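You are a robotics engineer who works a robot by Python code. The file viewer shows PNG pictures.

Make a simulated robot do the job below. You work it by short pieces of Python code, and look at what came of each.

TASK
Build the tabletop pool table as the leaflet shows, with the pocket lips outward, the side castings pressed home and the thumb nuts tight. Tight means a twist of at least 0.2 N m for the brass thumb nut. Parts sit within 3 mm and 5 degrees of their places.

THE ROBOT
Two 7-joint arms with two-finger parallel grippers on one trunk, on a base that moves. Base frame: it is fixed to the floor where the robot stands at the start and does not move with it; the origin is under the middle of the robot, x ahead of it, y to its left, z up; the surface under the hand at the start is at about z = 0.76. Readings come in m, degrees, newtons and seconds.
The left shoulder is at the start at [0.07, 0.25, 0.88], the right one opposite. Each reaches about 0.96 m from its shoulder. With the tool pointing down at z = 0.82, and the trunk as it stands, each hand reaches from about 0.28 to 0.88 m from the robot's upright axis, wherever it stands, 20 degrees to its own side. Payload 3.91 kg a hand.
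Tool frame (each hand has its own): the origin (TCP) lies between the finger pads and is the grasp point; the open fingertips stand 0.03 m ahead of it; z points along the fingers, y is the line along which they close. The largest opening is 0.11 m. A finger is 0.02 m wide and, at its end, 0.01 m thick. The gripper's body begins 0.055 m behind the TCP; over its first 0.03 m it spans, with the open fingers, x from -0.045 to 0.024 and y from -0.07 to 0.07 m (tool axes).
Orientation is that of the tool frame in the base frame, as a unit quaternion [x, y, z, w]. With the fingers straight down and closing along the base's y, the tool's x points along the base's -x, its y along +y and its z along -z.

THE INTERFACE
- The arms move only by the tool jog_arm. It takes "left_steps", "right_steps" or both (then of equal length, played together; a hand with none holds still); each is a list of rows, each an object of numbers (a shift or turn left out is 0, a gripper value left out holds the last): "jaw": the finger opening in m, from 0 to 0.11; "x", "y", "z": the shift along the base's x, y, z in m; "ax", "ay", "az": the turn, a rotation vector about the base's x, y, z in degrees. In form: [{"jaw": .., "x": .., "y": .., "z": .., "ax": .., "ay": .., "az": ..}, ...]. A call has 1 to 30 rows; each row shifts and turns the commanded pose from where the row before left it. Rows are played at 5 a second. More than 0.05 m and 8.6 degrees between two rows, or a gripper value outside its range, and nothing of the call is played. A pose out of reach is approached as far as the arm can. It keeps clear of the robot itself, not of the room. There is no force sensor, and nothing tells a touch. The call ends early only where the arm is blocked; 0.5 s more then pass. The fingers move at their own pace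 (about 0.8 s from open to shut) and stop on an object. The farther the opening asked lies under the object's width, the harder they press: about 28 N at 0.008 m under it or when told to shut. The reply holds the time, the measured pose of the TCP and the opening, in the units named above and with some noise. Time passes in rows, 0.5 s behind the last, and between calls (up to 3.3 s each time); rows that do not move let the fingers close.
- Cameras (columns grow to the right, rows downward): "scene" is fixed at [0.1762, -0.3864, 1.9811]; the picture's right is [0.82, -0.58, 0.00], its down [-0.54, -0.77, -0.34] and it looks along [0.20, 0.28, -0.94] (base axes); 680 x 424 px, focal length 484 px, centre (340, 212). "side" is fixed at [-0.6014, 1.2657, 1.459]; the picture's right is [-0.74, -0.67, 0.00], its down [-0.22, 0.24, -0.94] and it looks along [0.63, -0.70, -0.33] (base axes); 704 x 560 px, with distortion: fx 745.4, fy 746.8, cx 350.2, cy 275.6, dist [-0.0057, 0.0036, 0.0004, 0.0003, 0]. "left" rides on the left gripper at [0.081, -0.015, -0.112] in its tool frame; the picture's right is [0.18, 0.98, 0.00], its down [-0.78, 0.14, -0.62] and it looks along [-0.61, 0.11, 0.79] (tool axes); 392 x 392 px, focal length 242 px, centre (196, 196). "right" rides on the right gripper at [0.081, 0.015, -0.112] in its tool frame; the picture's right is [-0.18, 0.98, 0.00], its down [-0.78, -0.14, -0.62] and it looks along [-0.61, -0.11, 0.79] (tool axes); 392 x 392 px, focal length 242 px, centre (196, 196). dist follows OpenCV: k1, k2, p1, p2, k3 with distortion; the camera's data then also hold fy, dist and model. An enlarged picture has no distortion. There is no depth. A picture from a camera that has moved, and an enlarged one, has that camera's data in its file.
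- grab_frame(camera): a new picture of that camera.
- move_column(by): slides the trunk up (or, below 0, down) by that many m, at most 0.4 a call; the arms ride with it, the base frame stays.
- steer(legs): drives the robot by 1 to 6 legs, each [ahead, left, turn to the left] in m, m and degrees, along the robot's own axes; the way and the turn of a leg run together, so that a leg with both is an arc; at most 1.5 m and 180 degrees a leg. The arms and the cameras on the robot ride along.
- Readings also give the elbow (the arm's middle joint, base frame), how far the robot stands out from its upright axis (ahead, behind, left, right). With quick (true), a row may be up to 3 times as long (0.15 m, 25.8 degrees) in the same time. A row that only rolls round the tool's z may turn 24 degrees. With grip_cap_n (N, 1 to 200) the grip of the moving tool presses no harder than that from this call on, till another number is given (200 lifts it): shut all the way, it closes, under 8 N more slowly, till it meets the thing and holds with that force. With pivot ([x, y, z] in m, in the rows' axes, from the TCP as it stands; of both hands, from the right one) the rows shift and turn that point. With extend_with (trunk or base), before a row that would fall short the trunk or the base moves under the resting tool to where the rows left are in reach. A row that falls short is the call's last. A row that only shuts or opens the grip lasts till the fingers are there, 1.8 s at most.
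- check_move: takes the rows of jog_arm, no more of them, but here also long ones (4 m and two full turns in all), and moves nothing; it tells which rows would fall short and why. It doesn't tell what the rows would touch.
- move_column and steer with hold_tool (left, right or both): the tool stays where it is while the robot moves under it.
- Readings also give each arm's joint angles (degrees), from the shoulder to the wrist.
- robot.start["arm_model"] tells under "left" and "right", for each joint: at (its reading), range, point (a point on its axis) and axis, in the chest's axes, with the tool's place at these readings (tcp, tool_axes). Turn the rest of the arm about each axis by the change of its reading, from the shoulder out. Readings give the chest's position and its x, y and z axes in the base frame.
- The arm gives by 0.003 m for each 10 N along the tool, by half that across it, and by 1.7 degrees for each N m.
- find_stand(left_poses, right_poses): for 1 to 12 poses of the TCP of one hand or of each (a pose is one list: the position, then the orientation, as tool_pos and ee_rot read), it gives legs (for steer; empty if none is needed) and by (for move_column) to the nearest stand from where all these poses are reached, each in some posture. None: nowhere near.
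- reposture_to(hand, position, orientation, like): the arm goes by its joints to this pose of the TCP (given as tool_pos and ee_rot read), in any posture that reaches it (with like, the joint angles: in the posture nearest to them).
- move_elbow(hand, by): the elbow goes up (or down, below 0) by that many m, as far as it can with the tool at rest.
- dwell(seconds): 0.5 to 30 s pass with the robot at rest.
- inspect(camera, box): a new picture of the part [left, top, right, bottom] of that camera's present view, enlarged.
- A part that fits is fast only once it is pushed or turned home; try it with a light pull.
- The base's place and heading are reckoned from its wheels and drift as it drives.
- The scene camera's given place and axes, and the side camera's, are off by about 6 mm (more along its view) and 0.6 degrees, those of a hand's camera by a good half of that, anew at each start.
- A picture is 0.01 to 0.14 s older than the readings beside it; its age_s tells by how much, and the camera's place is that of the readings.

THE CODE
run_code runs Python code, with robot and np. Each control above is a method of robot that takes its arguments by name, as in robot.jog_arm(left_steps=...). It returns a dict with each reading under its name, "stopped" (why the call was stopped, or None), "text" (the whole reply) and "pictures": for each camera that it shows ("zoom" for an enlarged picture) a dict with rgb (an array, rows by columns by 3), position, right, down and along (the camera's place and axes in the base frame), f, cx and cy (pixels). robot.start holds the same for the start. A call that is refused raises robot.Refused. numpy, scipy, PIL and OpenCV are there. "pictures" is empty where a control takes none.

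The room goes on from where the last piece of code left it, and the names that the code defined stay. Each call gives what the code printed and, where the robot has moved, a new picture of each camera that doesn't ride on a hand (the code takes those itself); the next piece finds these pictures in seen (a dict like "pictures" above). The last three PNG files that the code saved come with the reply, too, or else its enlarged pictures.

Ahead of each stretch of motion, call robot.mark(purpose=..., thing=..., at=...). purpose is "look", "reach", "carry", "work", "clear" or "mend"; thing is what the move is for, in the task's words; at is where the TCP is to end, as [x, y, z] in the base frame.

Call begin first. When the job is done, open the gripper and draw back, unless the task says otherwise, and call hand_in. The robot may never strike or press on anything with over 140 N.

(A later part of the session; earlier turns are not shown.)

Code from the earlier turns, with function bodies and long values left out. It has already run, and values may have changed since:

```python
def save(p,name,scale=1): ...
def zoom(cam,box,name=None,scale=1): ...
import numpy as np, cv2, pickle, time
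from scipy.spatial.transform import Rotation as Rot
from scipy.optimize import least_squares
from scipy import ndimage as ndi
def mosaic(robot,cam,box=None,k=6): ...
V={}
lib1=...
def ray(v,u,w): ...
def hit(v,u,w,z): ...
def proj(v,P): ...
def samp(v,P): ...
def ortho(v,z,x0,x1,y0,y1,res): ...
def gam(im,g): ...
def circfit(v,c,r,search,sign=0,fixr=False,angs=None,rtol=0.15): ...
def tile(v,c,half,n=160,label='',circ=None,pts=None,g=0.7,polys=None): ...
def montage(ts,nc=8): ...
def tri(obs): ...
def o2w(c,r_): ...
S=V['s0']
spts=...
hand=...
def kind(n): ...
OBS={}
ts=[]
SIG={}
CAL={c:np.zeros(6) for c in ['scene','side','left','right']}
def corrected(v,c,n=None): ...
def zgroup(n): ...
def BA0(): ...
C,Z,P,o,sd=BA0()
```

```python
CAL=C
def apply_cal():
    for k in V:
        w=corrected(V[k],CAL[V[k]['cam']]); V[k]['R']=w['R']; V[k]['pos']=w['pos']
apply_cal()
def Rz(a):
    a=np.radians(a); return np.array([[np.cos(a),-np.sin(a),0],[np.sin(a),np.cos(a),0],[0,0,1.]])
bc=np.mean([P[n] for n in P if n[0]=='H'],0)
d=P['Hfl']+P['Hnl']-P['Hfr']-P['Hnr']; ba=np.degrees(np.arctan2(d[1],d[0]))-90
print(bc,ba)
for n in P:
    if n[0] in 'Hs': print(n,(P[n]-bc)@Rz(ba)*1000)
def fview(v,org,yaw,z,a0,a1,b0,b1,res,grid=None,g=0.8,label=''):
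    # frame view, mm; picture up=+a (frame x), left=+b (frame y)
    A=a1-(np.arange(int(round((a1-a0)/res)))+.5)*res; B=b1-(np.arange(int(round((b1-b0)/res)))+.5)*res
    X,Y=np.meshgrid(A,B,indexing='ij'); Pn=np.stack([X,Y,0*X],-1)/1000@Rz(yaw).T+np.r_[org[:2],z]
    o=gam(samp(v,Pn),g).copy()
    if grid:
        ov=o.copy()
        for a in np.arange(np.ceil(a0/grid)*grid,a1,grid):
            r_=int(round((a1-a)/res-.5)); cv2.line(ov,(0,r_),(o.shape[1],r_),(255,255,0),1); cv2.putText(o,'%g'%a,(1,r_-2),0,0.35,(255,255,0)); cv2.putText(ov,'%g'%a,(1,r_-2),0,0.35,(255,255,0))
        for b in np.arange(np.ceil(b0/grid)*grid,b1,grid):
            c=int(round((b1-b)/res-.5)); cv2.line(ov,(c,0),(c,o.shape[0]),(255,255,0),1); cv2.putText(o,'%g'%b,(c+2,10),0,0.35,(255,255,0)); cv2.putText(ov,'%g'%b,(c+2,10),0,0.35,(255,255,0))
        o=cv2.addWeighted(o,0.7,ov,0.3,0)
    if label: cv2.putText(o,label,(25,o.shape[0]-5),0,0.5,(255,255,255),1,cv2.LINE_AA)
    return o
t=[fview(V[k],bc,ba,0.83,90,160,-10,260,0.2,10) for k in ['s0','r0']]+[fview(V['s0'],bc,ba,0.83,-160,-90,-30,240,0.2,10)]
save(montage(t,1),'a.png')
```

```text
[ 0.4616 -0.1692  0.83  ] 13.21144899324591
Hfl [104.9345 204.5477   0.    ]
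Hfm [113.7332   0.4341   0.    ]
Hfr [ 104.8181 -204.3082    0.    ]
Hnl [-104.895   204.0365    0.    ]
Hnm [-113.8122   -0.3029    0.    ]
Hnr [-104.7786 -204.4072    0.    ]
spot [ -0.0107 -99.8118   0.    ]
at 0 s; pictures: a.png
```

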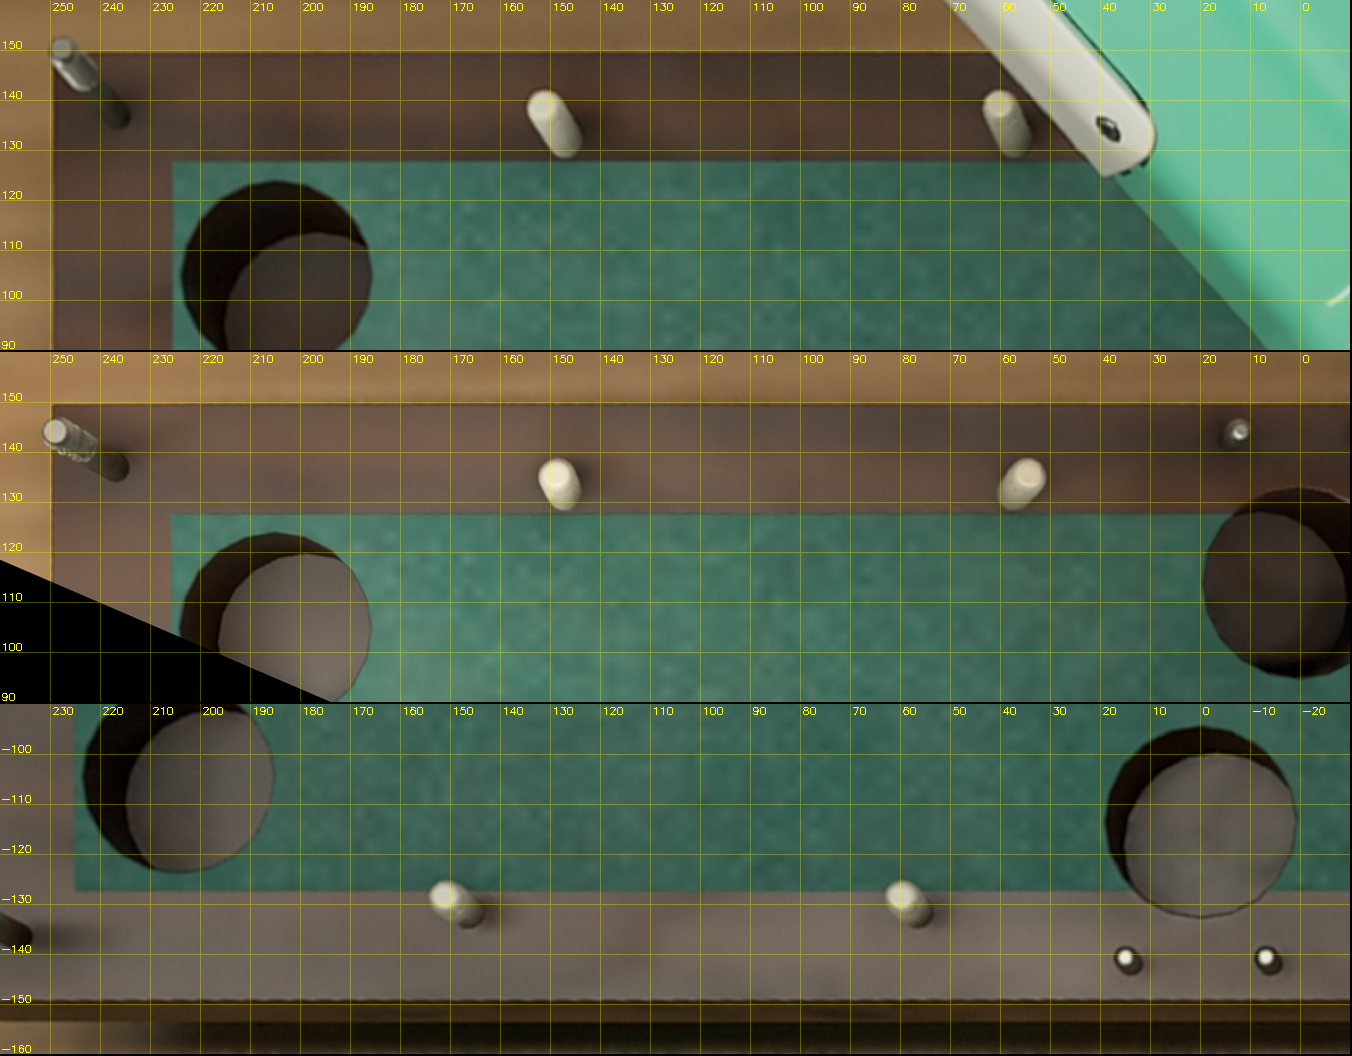

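```python
def railframe(n,P):
    a,b=P['R%s1'%n],P['R%s2'%n]; d=b-a; return (a+b)/2,np.degrees(np.arctan2(d[1],d[0]))-90
c,a=railframe('B',P); print(c,a)
t=[fview(V[k],c,a,0.7781,-35,35,-90,90,0.14,10) for k in ['s0','l0']]
save(montage(t,1),'a.png')
# corner casting KB / KA
t=[fview(V['l0'],P['KB'],0,0.7815,-85,25,-25,85,0.17,10),fview(V['s0'],P['KD'],12,0.7815,-85,25,-25,85,0.17,10)]
save(montage(t,2),'b.png')
t=[fview(V[k],[0.43,0.366],0,0.7815,-50,50,-25,25,0.15,10) for k in ['s0','l0','d0']]+[fview(V[k],[0.19,0.29],0,0.7815,-25,25,-50,50,0.15,10) for k in ['s0']]
save(montage(t[:3],3),'c.png')
```

```text
[0.4453 0.2498 0.7781] 25.788862194096183
at 0 s; pictures: a.png, b.png, c.png
```

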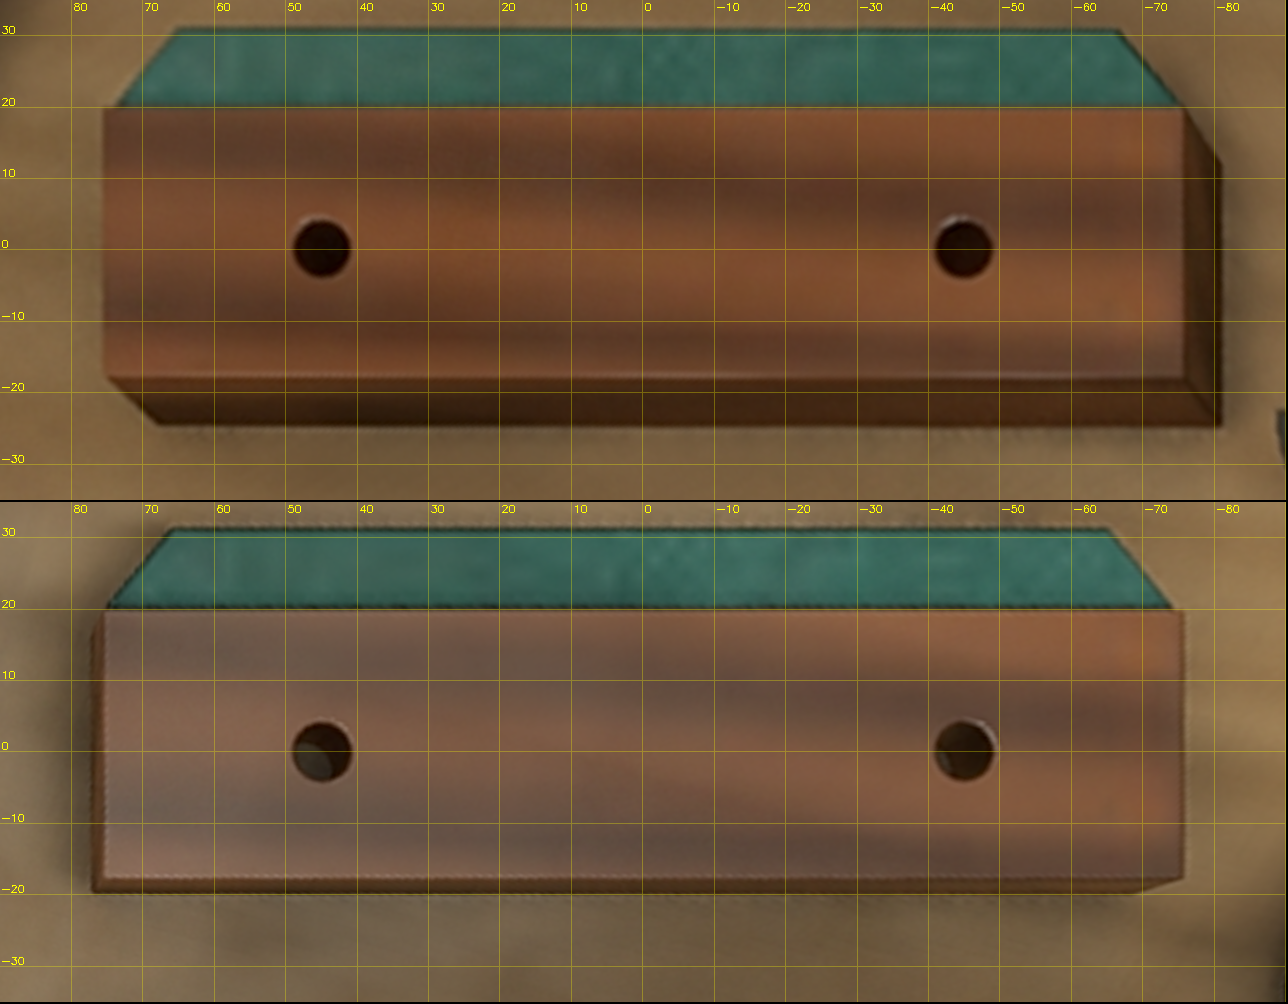

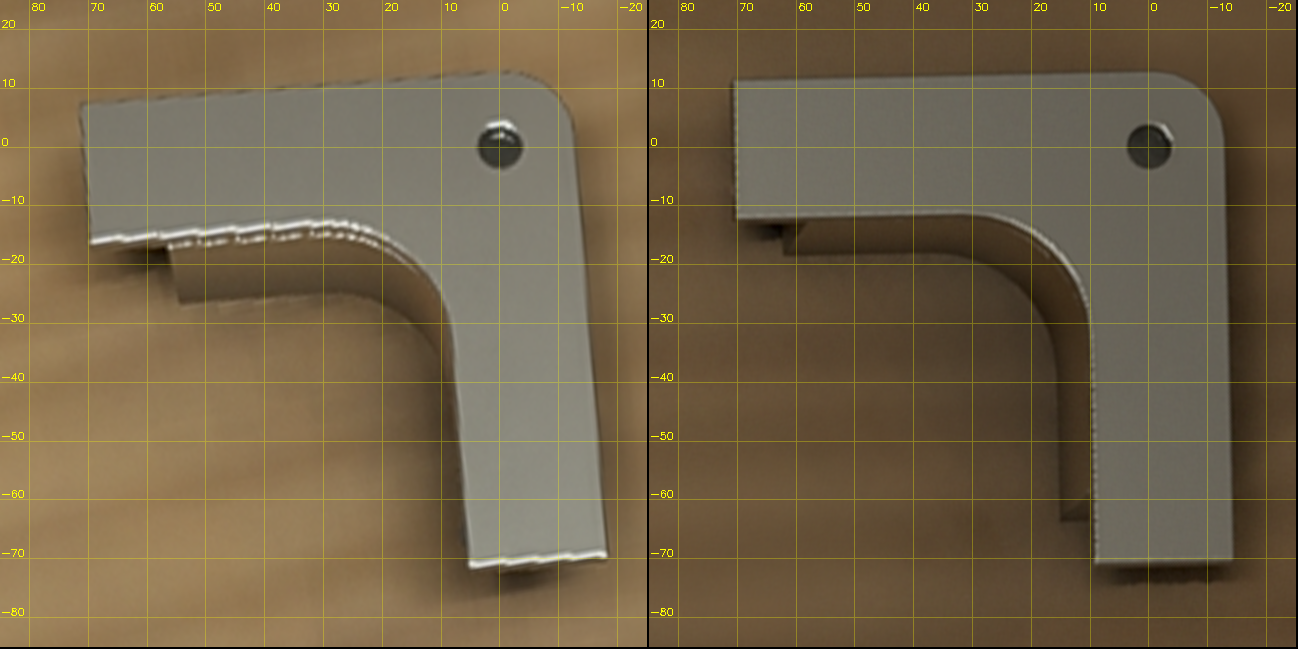

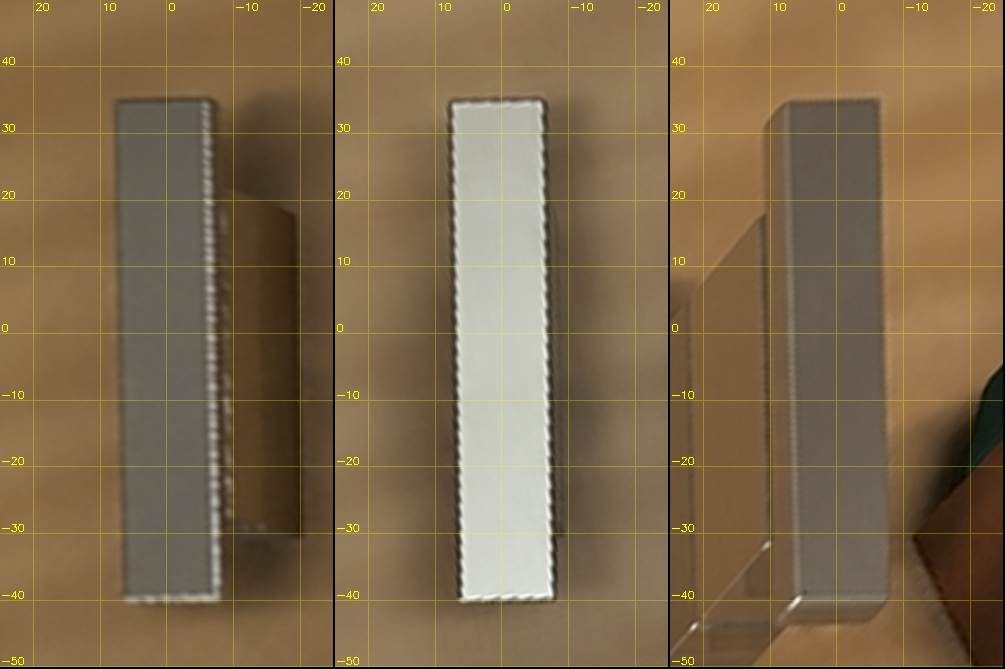

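```python
lib2 = r'''
def T4(p=(0,0,0),yaw=0,R=None):
    T=np.eye(4); T[:3,:3]=Rz(yaw) if R is None else R; T[:3,3]=p; return T
def Rz(a):
    a=np.radians(a); return np.array([[np.cos(a),-np.sin(a),0],[np.sin(a),np.cos(a),0],[0,0,1.]])
def tf(T,P): return np.asarray(P)@T[:3,:3].T+T[:3,3]
inv=np.linalg.inv
def yawof(T): return np.degrees(np.arctan2(T[1,0],T[0,0]))
def wrap(a): return (a+180)%360-180
def circ(cx,cy,r,n=36,a0=0,a1=360):
    a=np.radians(np.linspace(a0,a1,n,endpoint=(a1-a0!=360))); return np.c_[cx+r*np.cos(a),cy+r*np.sin(a)]
def rect(x0,x1,y0,y1): return np.array([[x0,y0],[x1,y0],[x1,y1],[x0,y1]],float)
def prism(rings,z0,z1,top=True,bot=True,vert=True,solid=True,w=1.,tag=''):
    # mm in, outer ring CCW, holes CW
    return dict(rings=[np.asarray(r,float)/1000 for r in rings],z0=z0/1000,z1=z1/1000,top=top,bot=bot,vert=vert,solid=solid,w=w,tag=tag)
def occl(pr,Q,C):
    if not pr['solid']: return np.zeros(len(Q),bool)
    D=C-Q; dz=np.where(np.abs(D[:,2])<1e-9,1e-9,D[:,2]); t0=(pr['z0']-Q[:,2])/dz; t1=(pr['z1']-Q[:,2])/dz
    lo=np.maximum(np.minimum(t0,t1),0); hi=np.minimum(np.maximum(t0,t1),1); ok=hi>lo
    out=np.zeros(len(Q),bool)
    a=(Q+D*lo[:,None])[:,:2]; b=(Q+D*hi[:,None])[:,:2]
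    mn=pr['rings'][0].min(0); mx=pr['rings'][0].max(0)
    ok&=(np.minimum(a,b)<=mx).all(1)&(np.maximum(a,b)>=mn).all(1)
    if not ok.any(): return out
    a=a[ok][:,None]; b=b[ok][:,None]
    p=np.concatenate(pr['rings'])[None]; q=np.concatenate([np.roll(r,-1,0) for r in pr['rings']])[None]
    cr=lambda u,v:u[...,0]*v[...,1]-u[...,1]*v[...,0]
    X=((cr(b-a,p-a)*cr(b-a,q-a)<0)&(cr(q-p,a-p)*cr(q-p,b-p)<0)).any(1)
    dy=q[...,1]-p[...,1]; dy=np.where(np.abs(dy)<1e-15,1e-15,dy)
    ins=((((p[...,1]>a[...,1])!=(q[...,1]>a[...,1]))&(a[...,0]<(q[...,0]-p[...,0])*(a[...,1]-p[...,1])/dy+p[...,0])).sum(1)%2)==1
    out[ok]=X|ins; return out
def edges(model,C,step):
    # returns ids so that points can be re-evaluated for a changed model
    ids=[]
    for i,pr in enumerate(model):
        for j,r in enumerate(pr['rings']):
            d=np.roll(r,-1,0)-r; L=np.linalg.norm(d,axis=1); t=d/L[:,None]; n=np.c_[t[:,1],-t[:,0]]
            cum=np.r_[0,np.cumsum(L)]; N=max(int(cum[-1]/step),16); s=(np.arange(N)+.5)*cum[-1]/N
            k=np.searchsorted(cum,s)-1; fr=(s-cum[k])/L[k]
            for on,zz in ((pr['top'],1),(pr['bot'] and (j==0),0)):
                if on: ids+=[(i,j,kk,ff,zz,0) for kk,ff in zip(k,fr)]
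            if pr['vert'] and j==0:
                face=((C[:2]-(r+d/2))*n).sum(1)>0; sharp=(t*np.roll(t,1,0)).sum(1)<0.8
                M=max(int((pr['z1']-pr['z0'])/step),2)
                for kk in np.nonzero(sharp|(face!=np.roll(face,1)))[0]: ids+=[(i,j,kk,0.,(m+.5)/M,1) for m in range(M)]
    return np.array(ids)
def evalids(model,ids,full=False):
    Pn=np.zeros((len(ids),3)); Tn=Pn.copy(); On=Pn.copy(); W=np.ones(len(ids)); key=(ids[:,0]*1000+ids[:,1]).astype(int)
    for ky in np.unique(key):
        m=key==ky; pr=model[ky//1000]; r=pr['rings'][ky%1000]; k=ids[m,2].astype(int); f=ids[m,3]; zz=ids[m,4]; ve=ids[m,5]>0
        d=np.roll(r,-1,0)-r
        Pn[m]=np.c_[r[k]+d[k]*f[:,None],pr['z0']+zz*(pr['z1']-pr['z0'])]
        if full:
            t=d/np.linalg.norm(d,axis=1)[:,None]; n=np.c_[t[:,1],-t[:,0]]
            Tn[m]=np.where(ve[:,None],[0,0,1.],np.c_[t[k],0*f]); nv=n[k]+n[k-1]; nv/=np.linalg.norm(nv,axis=1)[:,None]+1e-9
            On[m]=np.where(ve[:,None],np.c_[nv,0*f],np.c_[n[k],np.where(zz>.5,1,0.7)]); W[m]=pr['w']
    return (Pn,Tn,On,W) if full else Pn
def visible_pts(v,model,T,occ=(),step=0.002):
    C=tf(inv(T),v['pos']); ids=edges(model,C,step); Pn,Tn,On,W=evalids(model,ids,True)
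    Pw=tf(T,Pn); uv=proj(v,Pw); H,Wd=v['rgb'].shape[:2]
    ok=((Pw-v['pos'])@v['R'][:,2]>0.02)&(uv[:,0]>8)&(uv[:,0]<Wd-8)&(uv[:,1]>8)&(uv[:,1]<H-8)
    Q=Pn+On*8e-5
    for pr in model: ok[ok]&=~occl(pr,Q[ok],C)
    for m2,T2 in occ:
        Ti=inv(T2); Q2=tf(Ti@T,Q); C2=tf(Ti,v['pos'])
        for pr in m2: ok[ok]&=~occl(pr,Q2[ok],C2)
    if v.get('mask') is not None and ok.any():
        ok[ok]&=v['mask'][uv[ok,1].astype(int),uv[ok,0].astype(int)]
    return ids[ok],Pn[ok],Tn[ok],W[ok]
def search(v,model,T,rng_mm,occ=(),step=0.002,gmin=0.12):
    ids,Pn,Tn,W=visible_pts(v,model,T,occ,step)
    if len(ids)==0: return None
    Pw=tf(T,Pn); uv=proj(v,Pw); t=proj(v,Pw+1e-4*Tn@T[:3,:3].T)-uv; t/=np.linalg.norm(t,axis=1)[:,None]+1e-12; n=np.c_[t[:,1],-t[:,0]]
    ppm=v['f']/((Pw-v['pos'])@v['R'][:,2])/1000; rg=np.maximum(rng_mm*ppm,2.0); Rm=rg.max()+5
    s=np.arange(-np.ceil(Rm),np.ceil(Rm)+.1,0.5)
    if 'sq' not in v: v['sq']=np.sqrt(v['rgb'].astype(np.float32)+8)
    I=0
    for o in (-1.5,0,1.5):
        X=uv[:,None]+n[:,None]*s[None,:,None]+o*t[:,None]-0.5
        I=I+cv2.remap(v['sq'],X[...,0].astype(np.float32),X[...,1].astype(np.float32),cv2.INTER_LINEAR,borderMode=cv2.BORDER_REPLICATE)/3
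    g=np.linalg.norm(ndi.gaussian_filter1d(I,2.0,axis=1,order=1),axis=2)*2
    pk=(g>=np.roll(g,1,1))&(g>np.roll(g,-1,1))&(np.abs(s)[None]<=rg[:,None])
    sc=np.where(pk,np.sqrt(g)*np.exp(-0.5*(s[None]/(0.8*rg[:,None]))**2),0)
    k=np.clip(sc.argmax(1),1,len(s)-2); i=np.arange(len(k)); a,b,d=g[i,k-1],g[i,k],g[i,k+1]
    off=s[k]+0.5*np.clip(0.5*(a-d)/np.minimum(a-2*b+d,-1e-9),-1,1); ok=(sc[i,k]>0)&(b>gmin)
    w=np.minimum(b/0.6,1)**0.5*W
    return dict(ids=ids[ok],P=Pn[ok],uv=(uv+n*off[:,None])[ok],n=n[ok],w=w[ok],ppm=ppm[ok],N=len(ids))
def resid(v,m,Pw): return ((proj(v,Pw)-m['uv'])*m['n']).sum(1)
def gfit(fn,x0,sig,ranges=(3,2,1.2,0.7,0.5),step=0.002,verbose=False):
    # fn(x)-> list of (view,model,T,occ); sig: prior sd about x0
    x0=np.array(x0,float); sig=np.array(sig,float); x=x0.copy()
    for rg in ranges:
        it=fn(x); ms=[search(v,mo,T,rg,oc,step) for v,mo,T,oc in it]
        sp=[None if m is None else np.maximum(0.6,0.2*rg*m['ppm']) for m in ms]
        def f(y):
            r=[]
            for (v,mo,T,oc),(_,mo0,_,_),m,s in zip(fn(x0+y*sig),it,ms,sp):
                if m is None or len(m['ids'])==0: continue
                e=resid(v,m,tf(T,m['P'] if mo is mo0 else evalids(mo,m['ids'])))/s
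                r.append(0.5*m['w']*np.sign(e)*np.sqrt(np.log1p(e*e)))
            return np.concatenate(r+[y])
        o=least_squares(f,(x-x0)/sig,max_nfev=25); x=x0+o.x*sig
    sd=np.sqrt(np.diag(inv(o.jac.T@o.jac)))*sig; info=[]
    for (v,mo,T,oc),m in zip(fn(x),ms):
        if m is None or len(m['ids'])==0: info.append(None); continue
        e=resid(v,m,tf(T,evalids(mo,m['ids']))); info.append((m['N'],len(e),round(float(np.median(np.abs(e/m['ppm']))),2)))
    return x,sd,info
def overlay(v,items,size=420,pad=0.25,g=0.6,label='',box=None,step=0.0015):
    U=[]
    for mo,T,oc in items:
        ids,Pn,_,_=visible_pts(v,mo,T,oc,step); U.append(proj(v,tf(T,Pn)))
    if box is None:
        A=U[0] if len(U[0]) else np.array([[0,0],v['rgb'].shape[1::-1]]); lo,hi=A.min(0),A.max(0); c=(lo+hi)/2; h=(hi-lo)/2+(hi-lo).max()*pad/2; box=[*(c-h),*(c+h)]
    s=size/max(box[2]-box[0],box[3]-box[1]); M=np.array([[s,0,-s*box[0]+.5*s-.5],[0,s,-s*box[1]+.5*s-.5]])
    src=v['rgb'] if s>0.7 else cv2.GaussianBlur(v['rgb'],(0,0),0.4/s)
    o=gam(cv2.warpAffine(src,M,(int((box[2]-box[0])*s),int((box[3]-box[1])*s)),flags=cv2.INTER_CUBIC),g).copy()
    for u,col in zip(U,[(255,0,255),(255,255,0),(0,255,255),(255,80,0)]*9):
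        for p in (u-box[:2])*s-.5: cv2.circle(o,(int(p[0]*16),int(p[1]*16)),6,col,-1,cv2.LINE_AA,4)
    cv2.putText(o,label,(2,12),0,0.45,(255,255,255),1,cv2.LINE_AA); return o
def pocket_model(R=18.5,t=2.5,h1=27,h2=43,phi=75):
    return [prism([circ(0,0,R,48),circ(0,0,R-t,48)[::-1]],0,h1),
            prism([np.r_[circ(0,0,R,20,-phi,phi),circ(0,0,R-t,20,-phi,phi)[::-1]]],h1,h2,bot=False)]
'''
open('lib2.py','w').write(lib2); exec(lib2)
ZT=0.76
PK={'PA':[0.282,0.325,-125],'PB':[0.462,0.131,150],'PC':[0.617,0.157,-80],'PD':[0.70,0.18,20],'PE':[0.672,0.373,-50],'PF':[0.78,-0.49,0]}
ts=[]
for n in PK:
    for k in ['s0','d0','l0','r0']:
        uv=proj(V[k],np.r_[PK[n][:2],0.78]); H_,W_=V[k]['rgb'].shape[:2]
        if 0<uv[0]<W_ and 0<uv[1]<H_ and k!='d0': ts.append(fview(V[k],PK[n][:2],0,0.803,-40,40,-40,40,0.27,10,g=0.5,label=n+k))
save(montage(ts,5),'a.png')
```

```text
at 0 s; pictures: a.png
```

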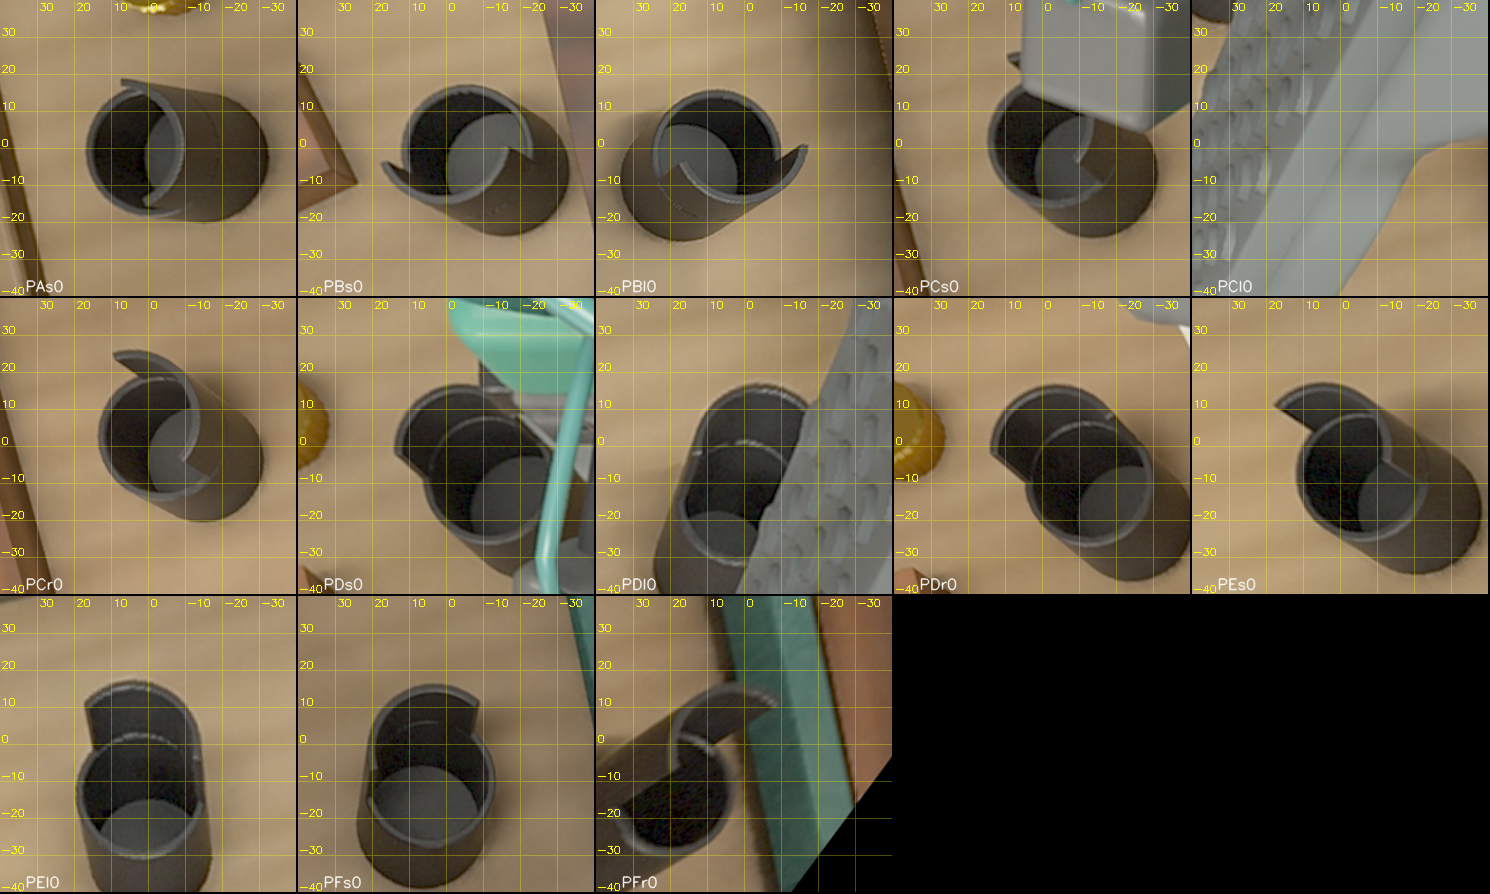

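```python
PK={'PA':[0.283,0.332,-78],'PB':[0.464,0.1315,187],'PC':[0.625,0.160,-57],'PD':[0.70,0.177,16],'PE':[0.672,0.378,-28],'PF':[0.779,-0.486,25]}
use={'PA':['s0','d0'],'PB':['s0','d0','l0'],'PC':['d0','r0'],'PD':['d0','r0'],'PE':['s0','d0','l0'],'PF':['s0','r0']}
names=list(PK)
def fn(x):
    mo=pocket_model(*x[:5]); out=[]
    for i,n in enumerate(names):
        q=x[5+3*i:8+3*i]
        for k in use[n]: out.append((V[k],mo,T4([q[0],q[1],ZT],q[2]),()))
    return out
x0=np.r_[17,2,27,43,75,np.ravel([PK[n] for n in names])]; sig=np.r_[1,.5,2,2,10,np.tile([.003,.003,10],6)]
t=time.time(); x,sd,info=gfit(fn,x0,sig); print(time.time()-t); print(x[:5],sd[:5]); print(x[5:].reshape(-1,3)); print(sd[5:].reshape(-1,3)); print(info)
PD_=x[:5].copy(); PK={n:x[5+3*i:8+3*i].copy() for i,n in enumerate(names)}
save(montage([overlay(v,[(mo,T,oc)],size=290,g=0.5) for v,mo,T,oc in fn(x)],5),'a.png')
```

```text
14.097659349441528
[18.2598  2.2556 27.2072 43.4249 74.1848] [0.0177 0.0312 0.0382 0.0431 0.1828]
[[  0.2826   0.3332 -78.2499]
 [  0.465    0.132  187.646 ]
 [  0.6246   0.1609 -57.0373]
 [  0.6982   0.1757  17.4022]
 [  0.6707   0.3769 -25.9836]
 [  0.7778  -0.4869  32.5013]]
[[0.0001 0.0001 0.5664]
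 [0.     0.0001 0.3158]
 [0.     0.     0.3773]
 [0.0001 0.0001 0.4239]
 [0.0001 0.     0.4312]
 [0.0001 0.0001 0.4039]]
[(202, 178, 0.17), (223, 217, 0.1), (208, 184, 0.11), (180, 174, 0.15), (209, 196, 0.12), (218, 197, 0.12), (209, 197, 0.12), (222, 205, 0.16), (224, 209, 0.16), (216, 203, 0.17), (217, 192, 0.09), (225, 216, 0.19), (225, 201, 0.14), (213, 189, 0.26)]
at 0 s; pictures: a.png
```

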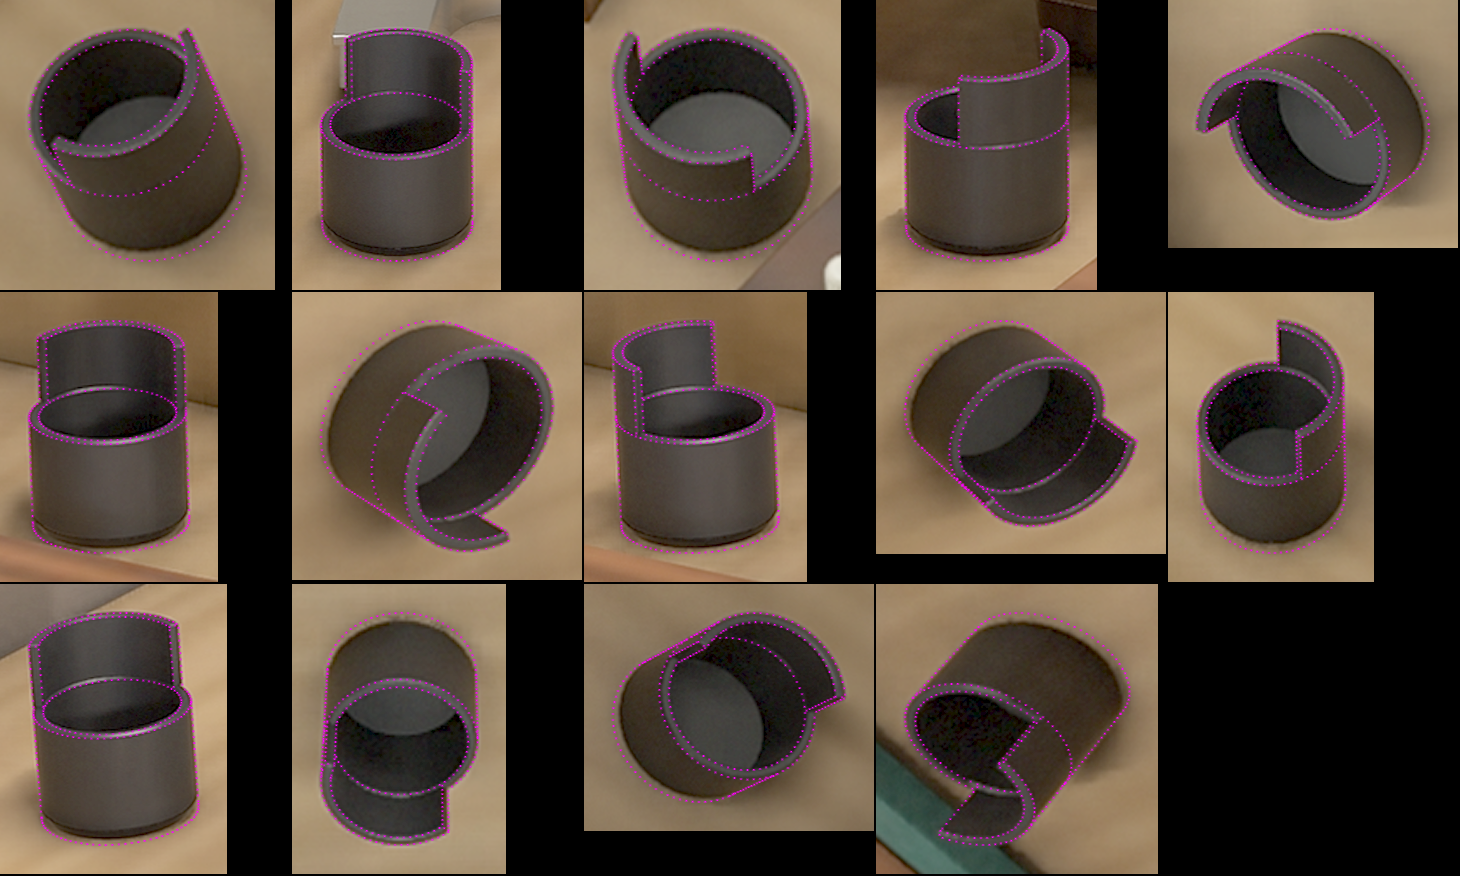

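```python
TB=T4(bc,ba)
def B(P): return tf(inv(TB),P)+[0,0,bc[2]]
def sp(u,w): return ((u-170)*6,(w-20)*6)
def dp(u,w): return (u/0.7,w/0.7)
def za(u,w): return sp(318.6+u/1.927,20+w/1.927)
pts={'leaf_bl':[(S,za(119,218)),(V['r0'],(1192,402))],'leaf_br':[(S,za(369,411)),(V['d0'],dp(898,475)),(V['r0'],(252,772))],
'leaf_tr':[(S,za(535,236)),(V['d0'],dp(697,80))],'box_tfl':[(V['r0'],(1210,364)),(V['d0'],dp(578,670)),(V['l0'],(203,667))],
'box_bfl':[(V['r0'],(1142,312)),(V['d0'],dp(580,795)),(V['l0'],(268,592))],'chest_tfl':[(S,sp(178,182)),(V['d0'],dp(1192,662))]}
Q={}
for n,ob in pts.items():
    Q[n]=tri(ob); print(n,Q[n],B(Q[n]),[(proj(v,Q[n])-uv).round(0) for v,uv in ob])
Q['leaf_tl']=hit(S,*za(219,20),Q['leaf_tr'][2]); print(B(Q['leaf_tl']))
print('box back',B(hit(V['d0'],*dp(298,732),ZT)))
o=fview(S,bc,ba,ZT,-300,480,-700,650,0.9,50); save(o,'a.png')
zoom('side',[325,70,425,200],'b.png',1.3)
zoom('scene',[100,130,330,330],'c.png',1.5)
```

```text
leaf_bl [0.6375 0.0927 0.8074] [0.231  0.2148 0.8074] [array([-1.,  0.]), array([-0.,  1.])]
leaf_br [ 0.7175 -0.3278  0.8442] [ 0.2129 -0.2129  0.8442] [array([1., 1.]), array([ 1., -1.]), array([ 3., -0.])]
leaf_tr [ 0.8704 -0.2938  1.101 ] [ 0.3695 -0.2148  1.101 ] [array([ 3., -8.]), array([5., 4.])]
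box_tfl [0.6133 0.0868 0.8391] [0.2061 0.2145 0.8391] [array([-0., -0.]), array([-2., -0.]), array([-1., -1.])]
box_bfl [0.6133 0.086  0.761 ] [0.206  0.2138 0.761 ] [array([ 0., -0.]), array([0., 0.]), array([-0.,  0.])]
chest_tfl [0.1263 0.1814 0.9875] [-0.2463  0.4179  0.9875] [array([ 2., -4.]), array([5., 2.])]
[0.3662 0.2054 1.101 ]
box back [0.4135 0.209  0.76  ]
at 0 s; pictures: a.png, b.png, c.png
```

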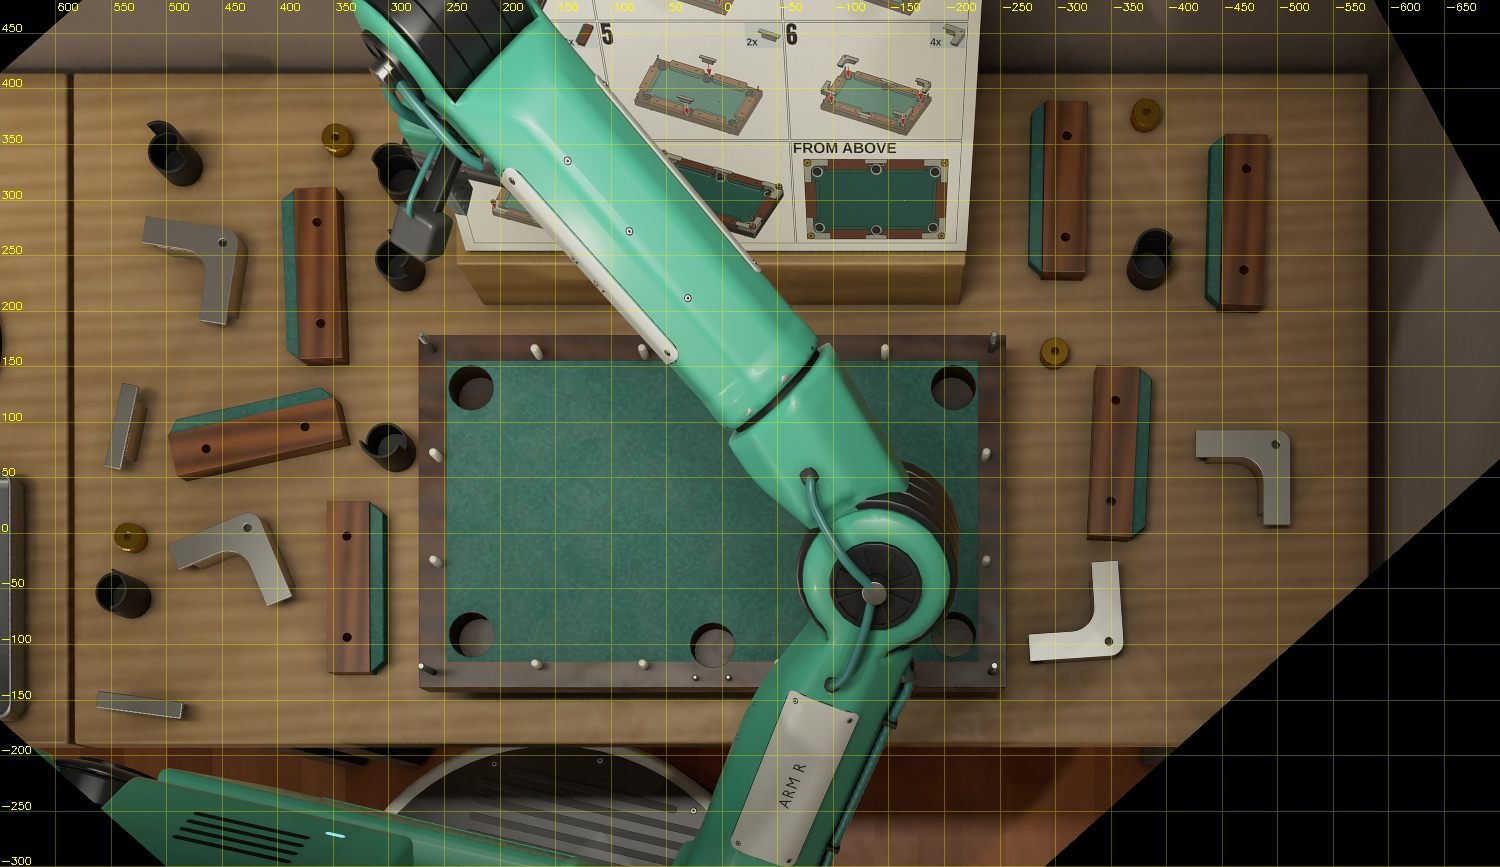

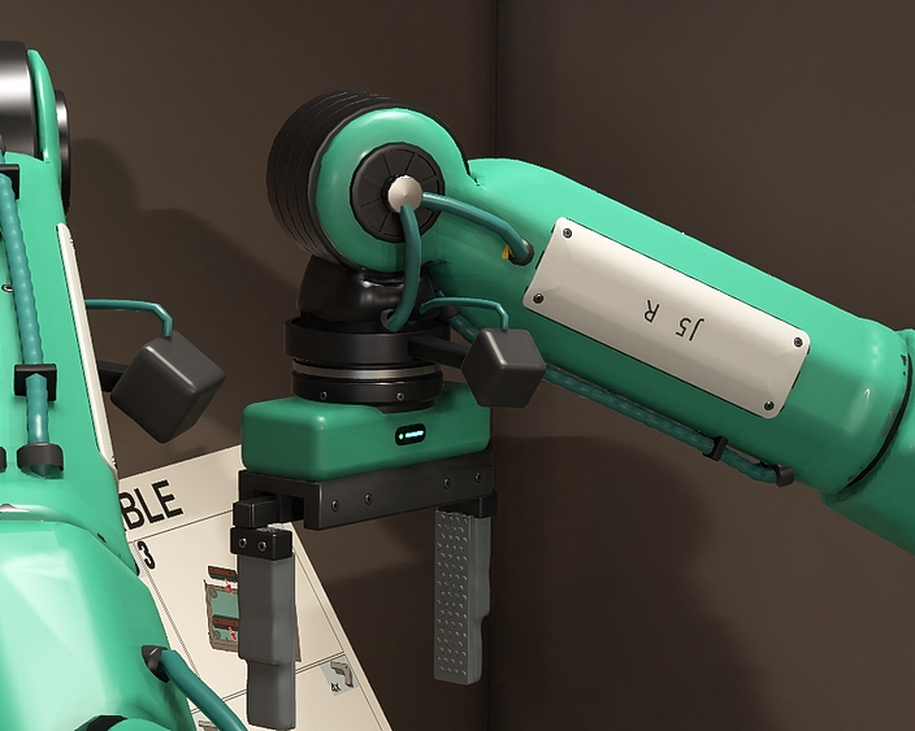

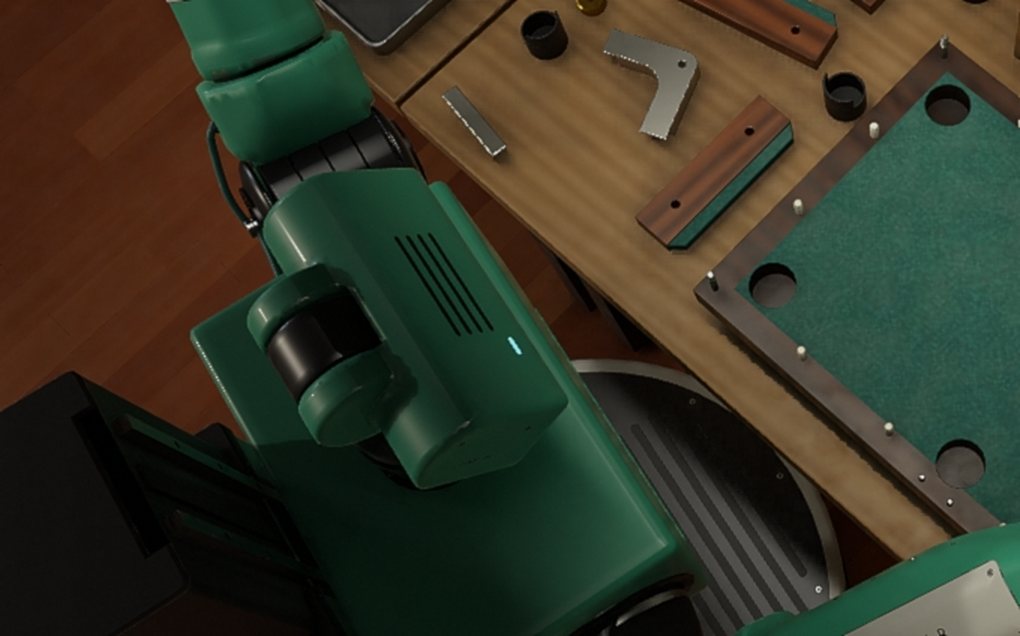

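```python
za_=zoom('scene',[600,230,680,330]); zb=zoom('side',[470,0,704,560]); zc=zoom('scene',[520,330,680,424])
save(montage([gam(za_['rgb'],0.5),gam(zc['rgb'],0.5)],2),'a.png'); save(gam(robot.grab_frame(camera='side')['pictures']['side']['rgb'],0.6),'b.png',1.5)
D=V['d0']
def crop(v,P,hw,hh,s,g=0.7):
    u,w=proj(v,P); M=np.array([[s,0,-s*(u-hw)+.5*s-.5],[0,s,-s*(w-hh)+.5*s-.5]]); return gam(cv2.warpAffine(v['rgb'],M,(int(2*hw*s),int(2*hh*s)),flags=cv2.INTER_CUBIC),g)
save(montage([crop(D,[0.428,0.366,0.77],110,80,3),crop(D,[0.19,0.30,0.77],110,80,3),crop(D,P['NA'],110,80,3),crop(D,P['KB']+[-.02,.03,-.01],165,120,2)],2),'c.png')
```

```text
at 0 s; pictures: a.png, b.png, c.png
```

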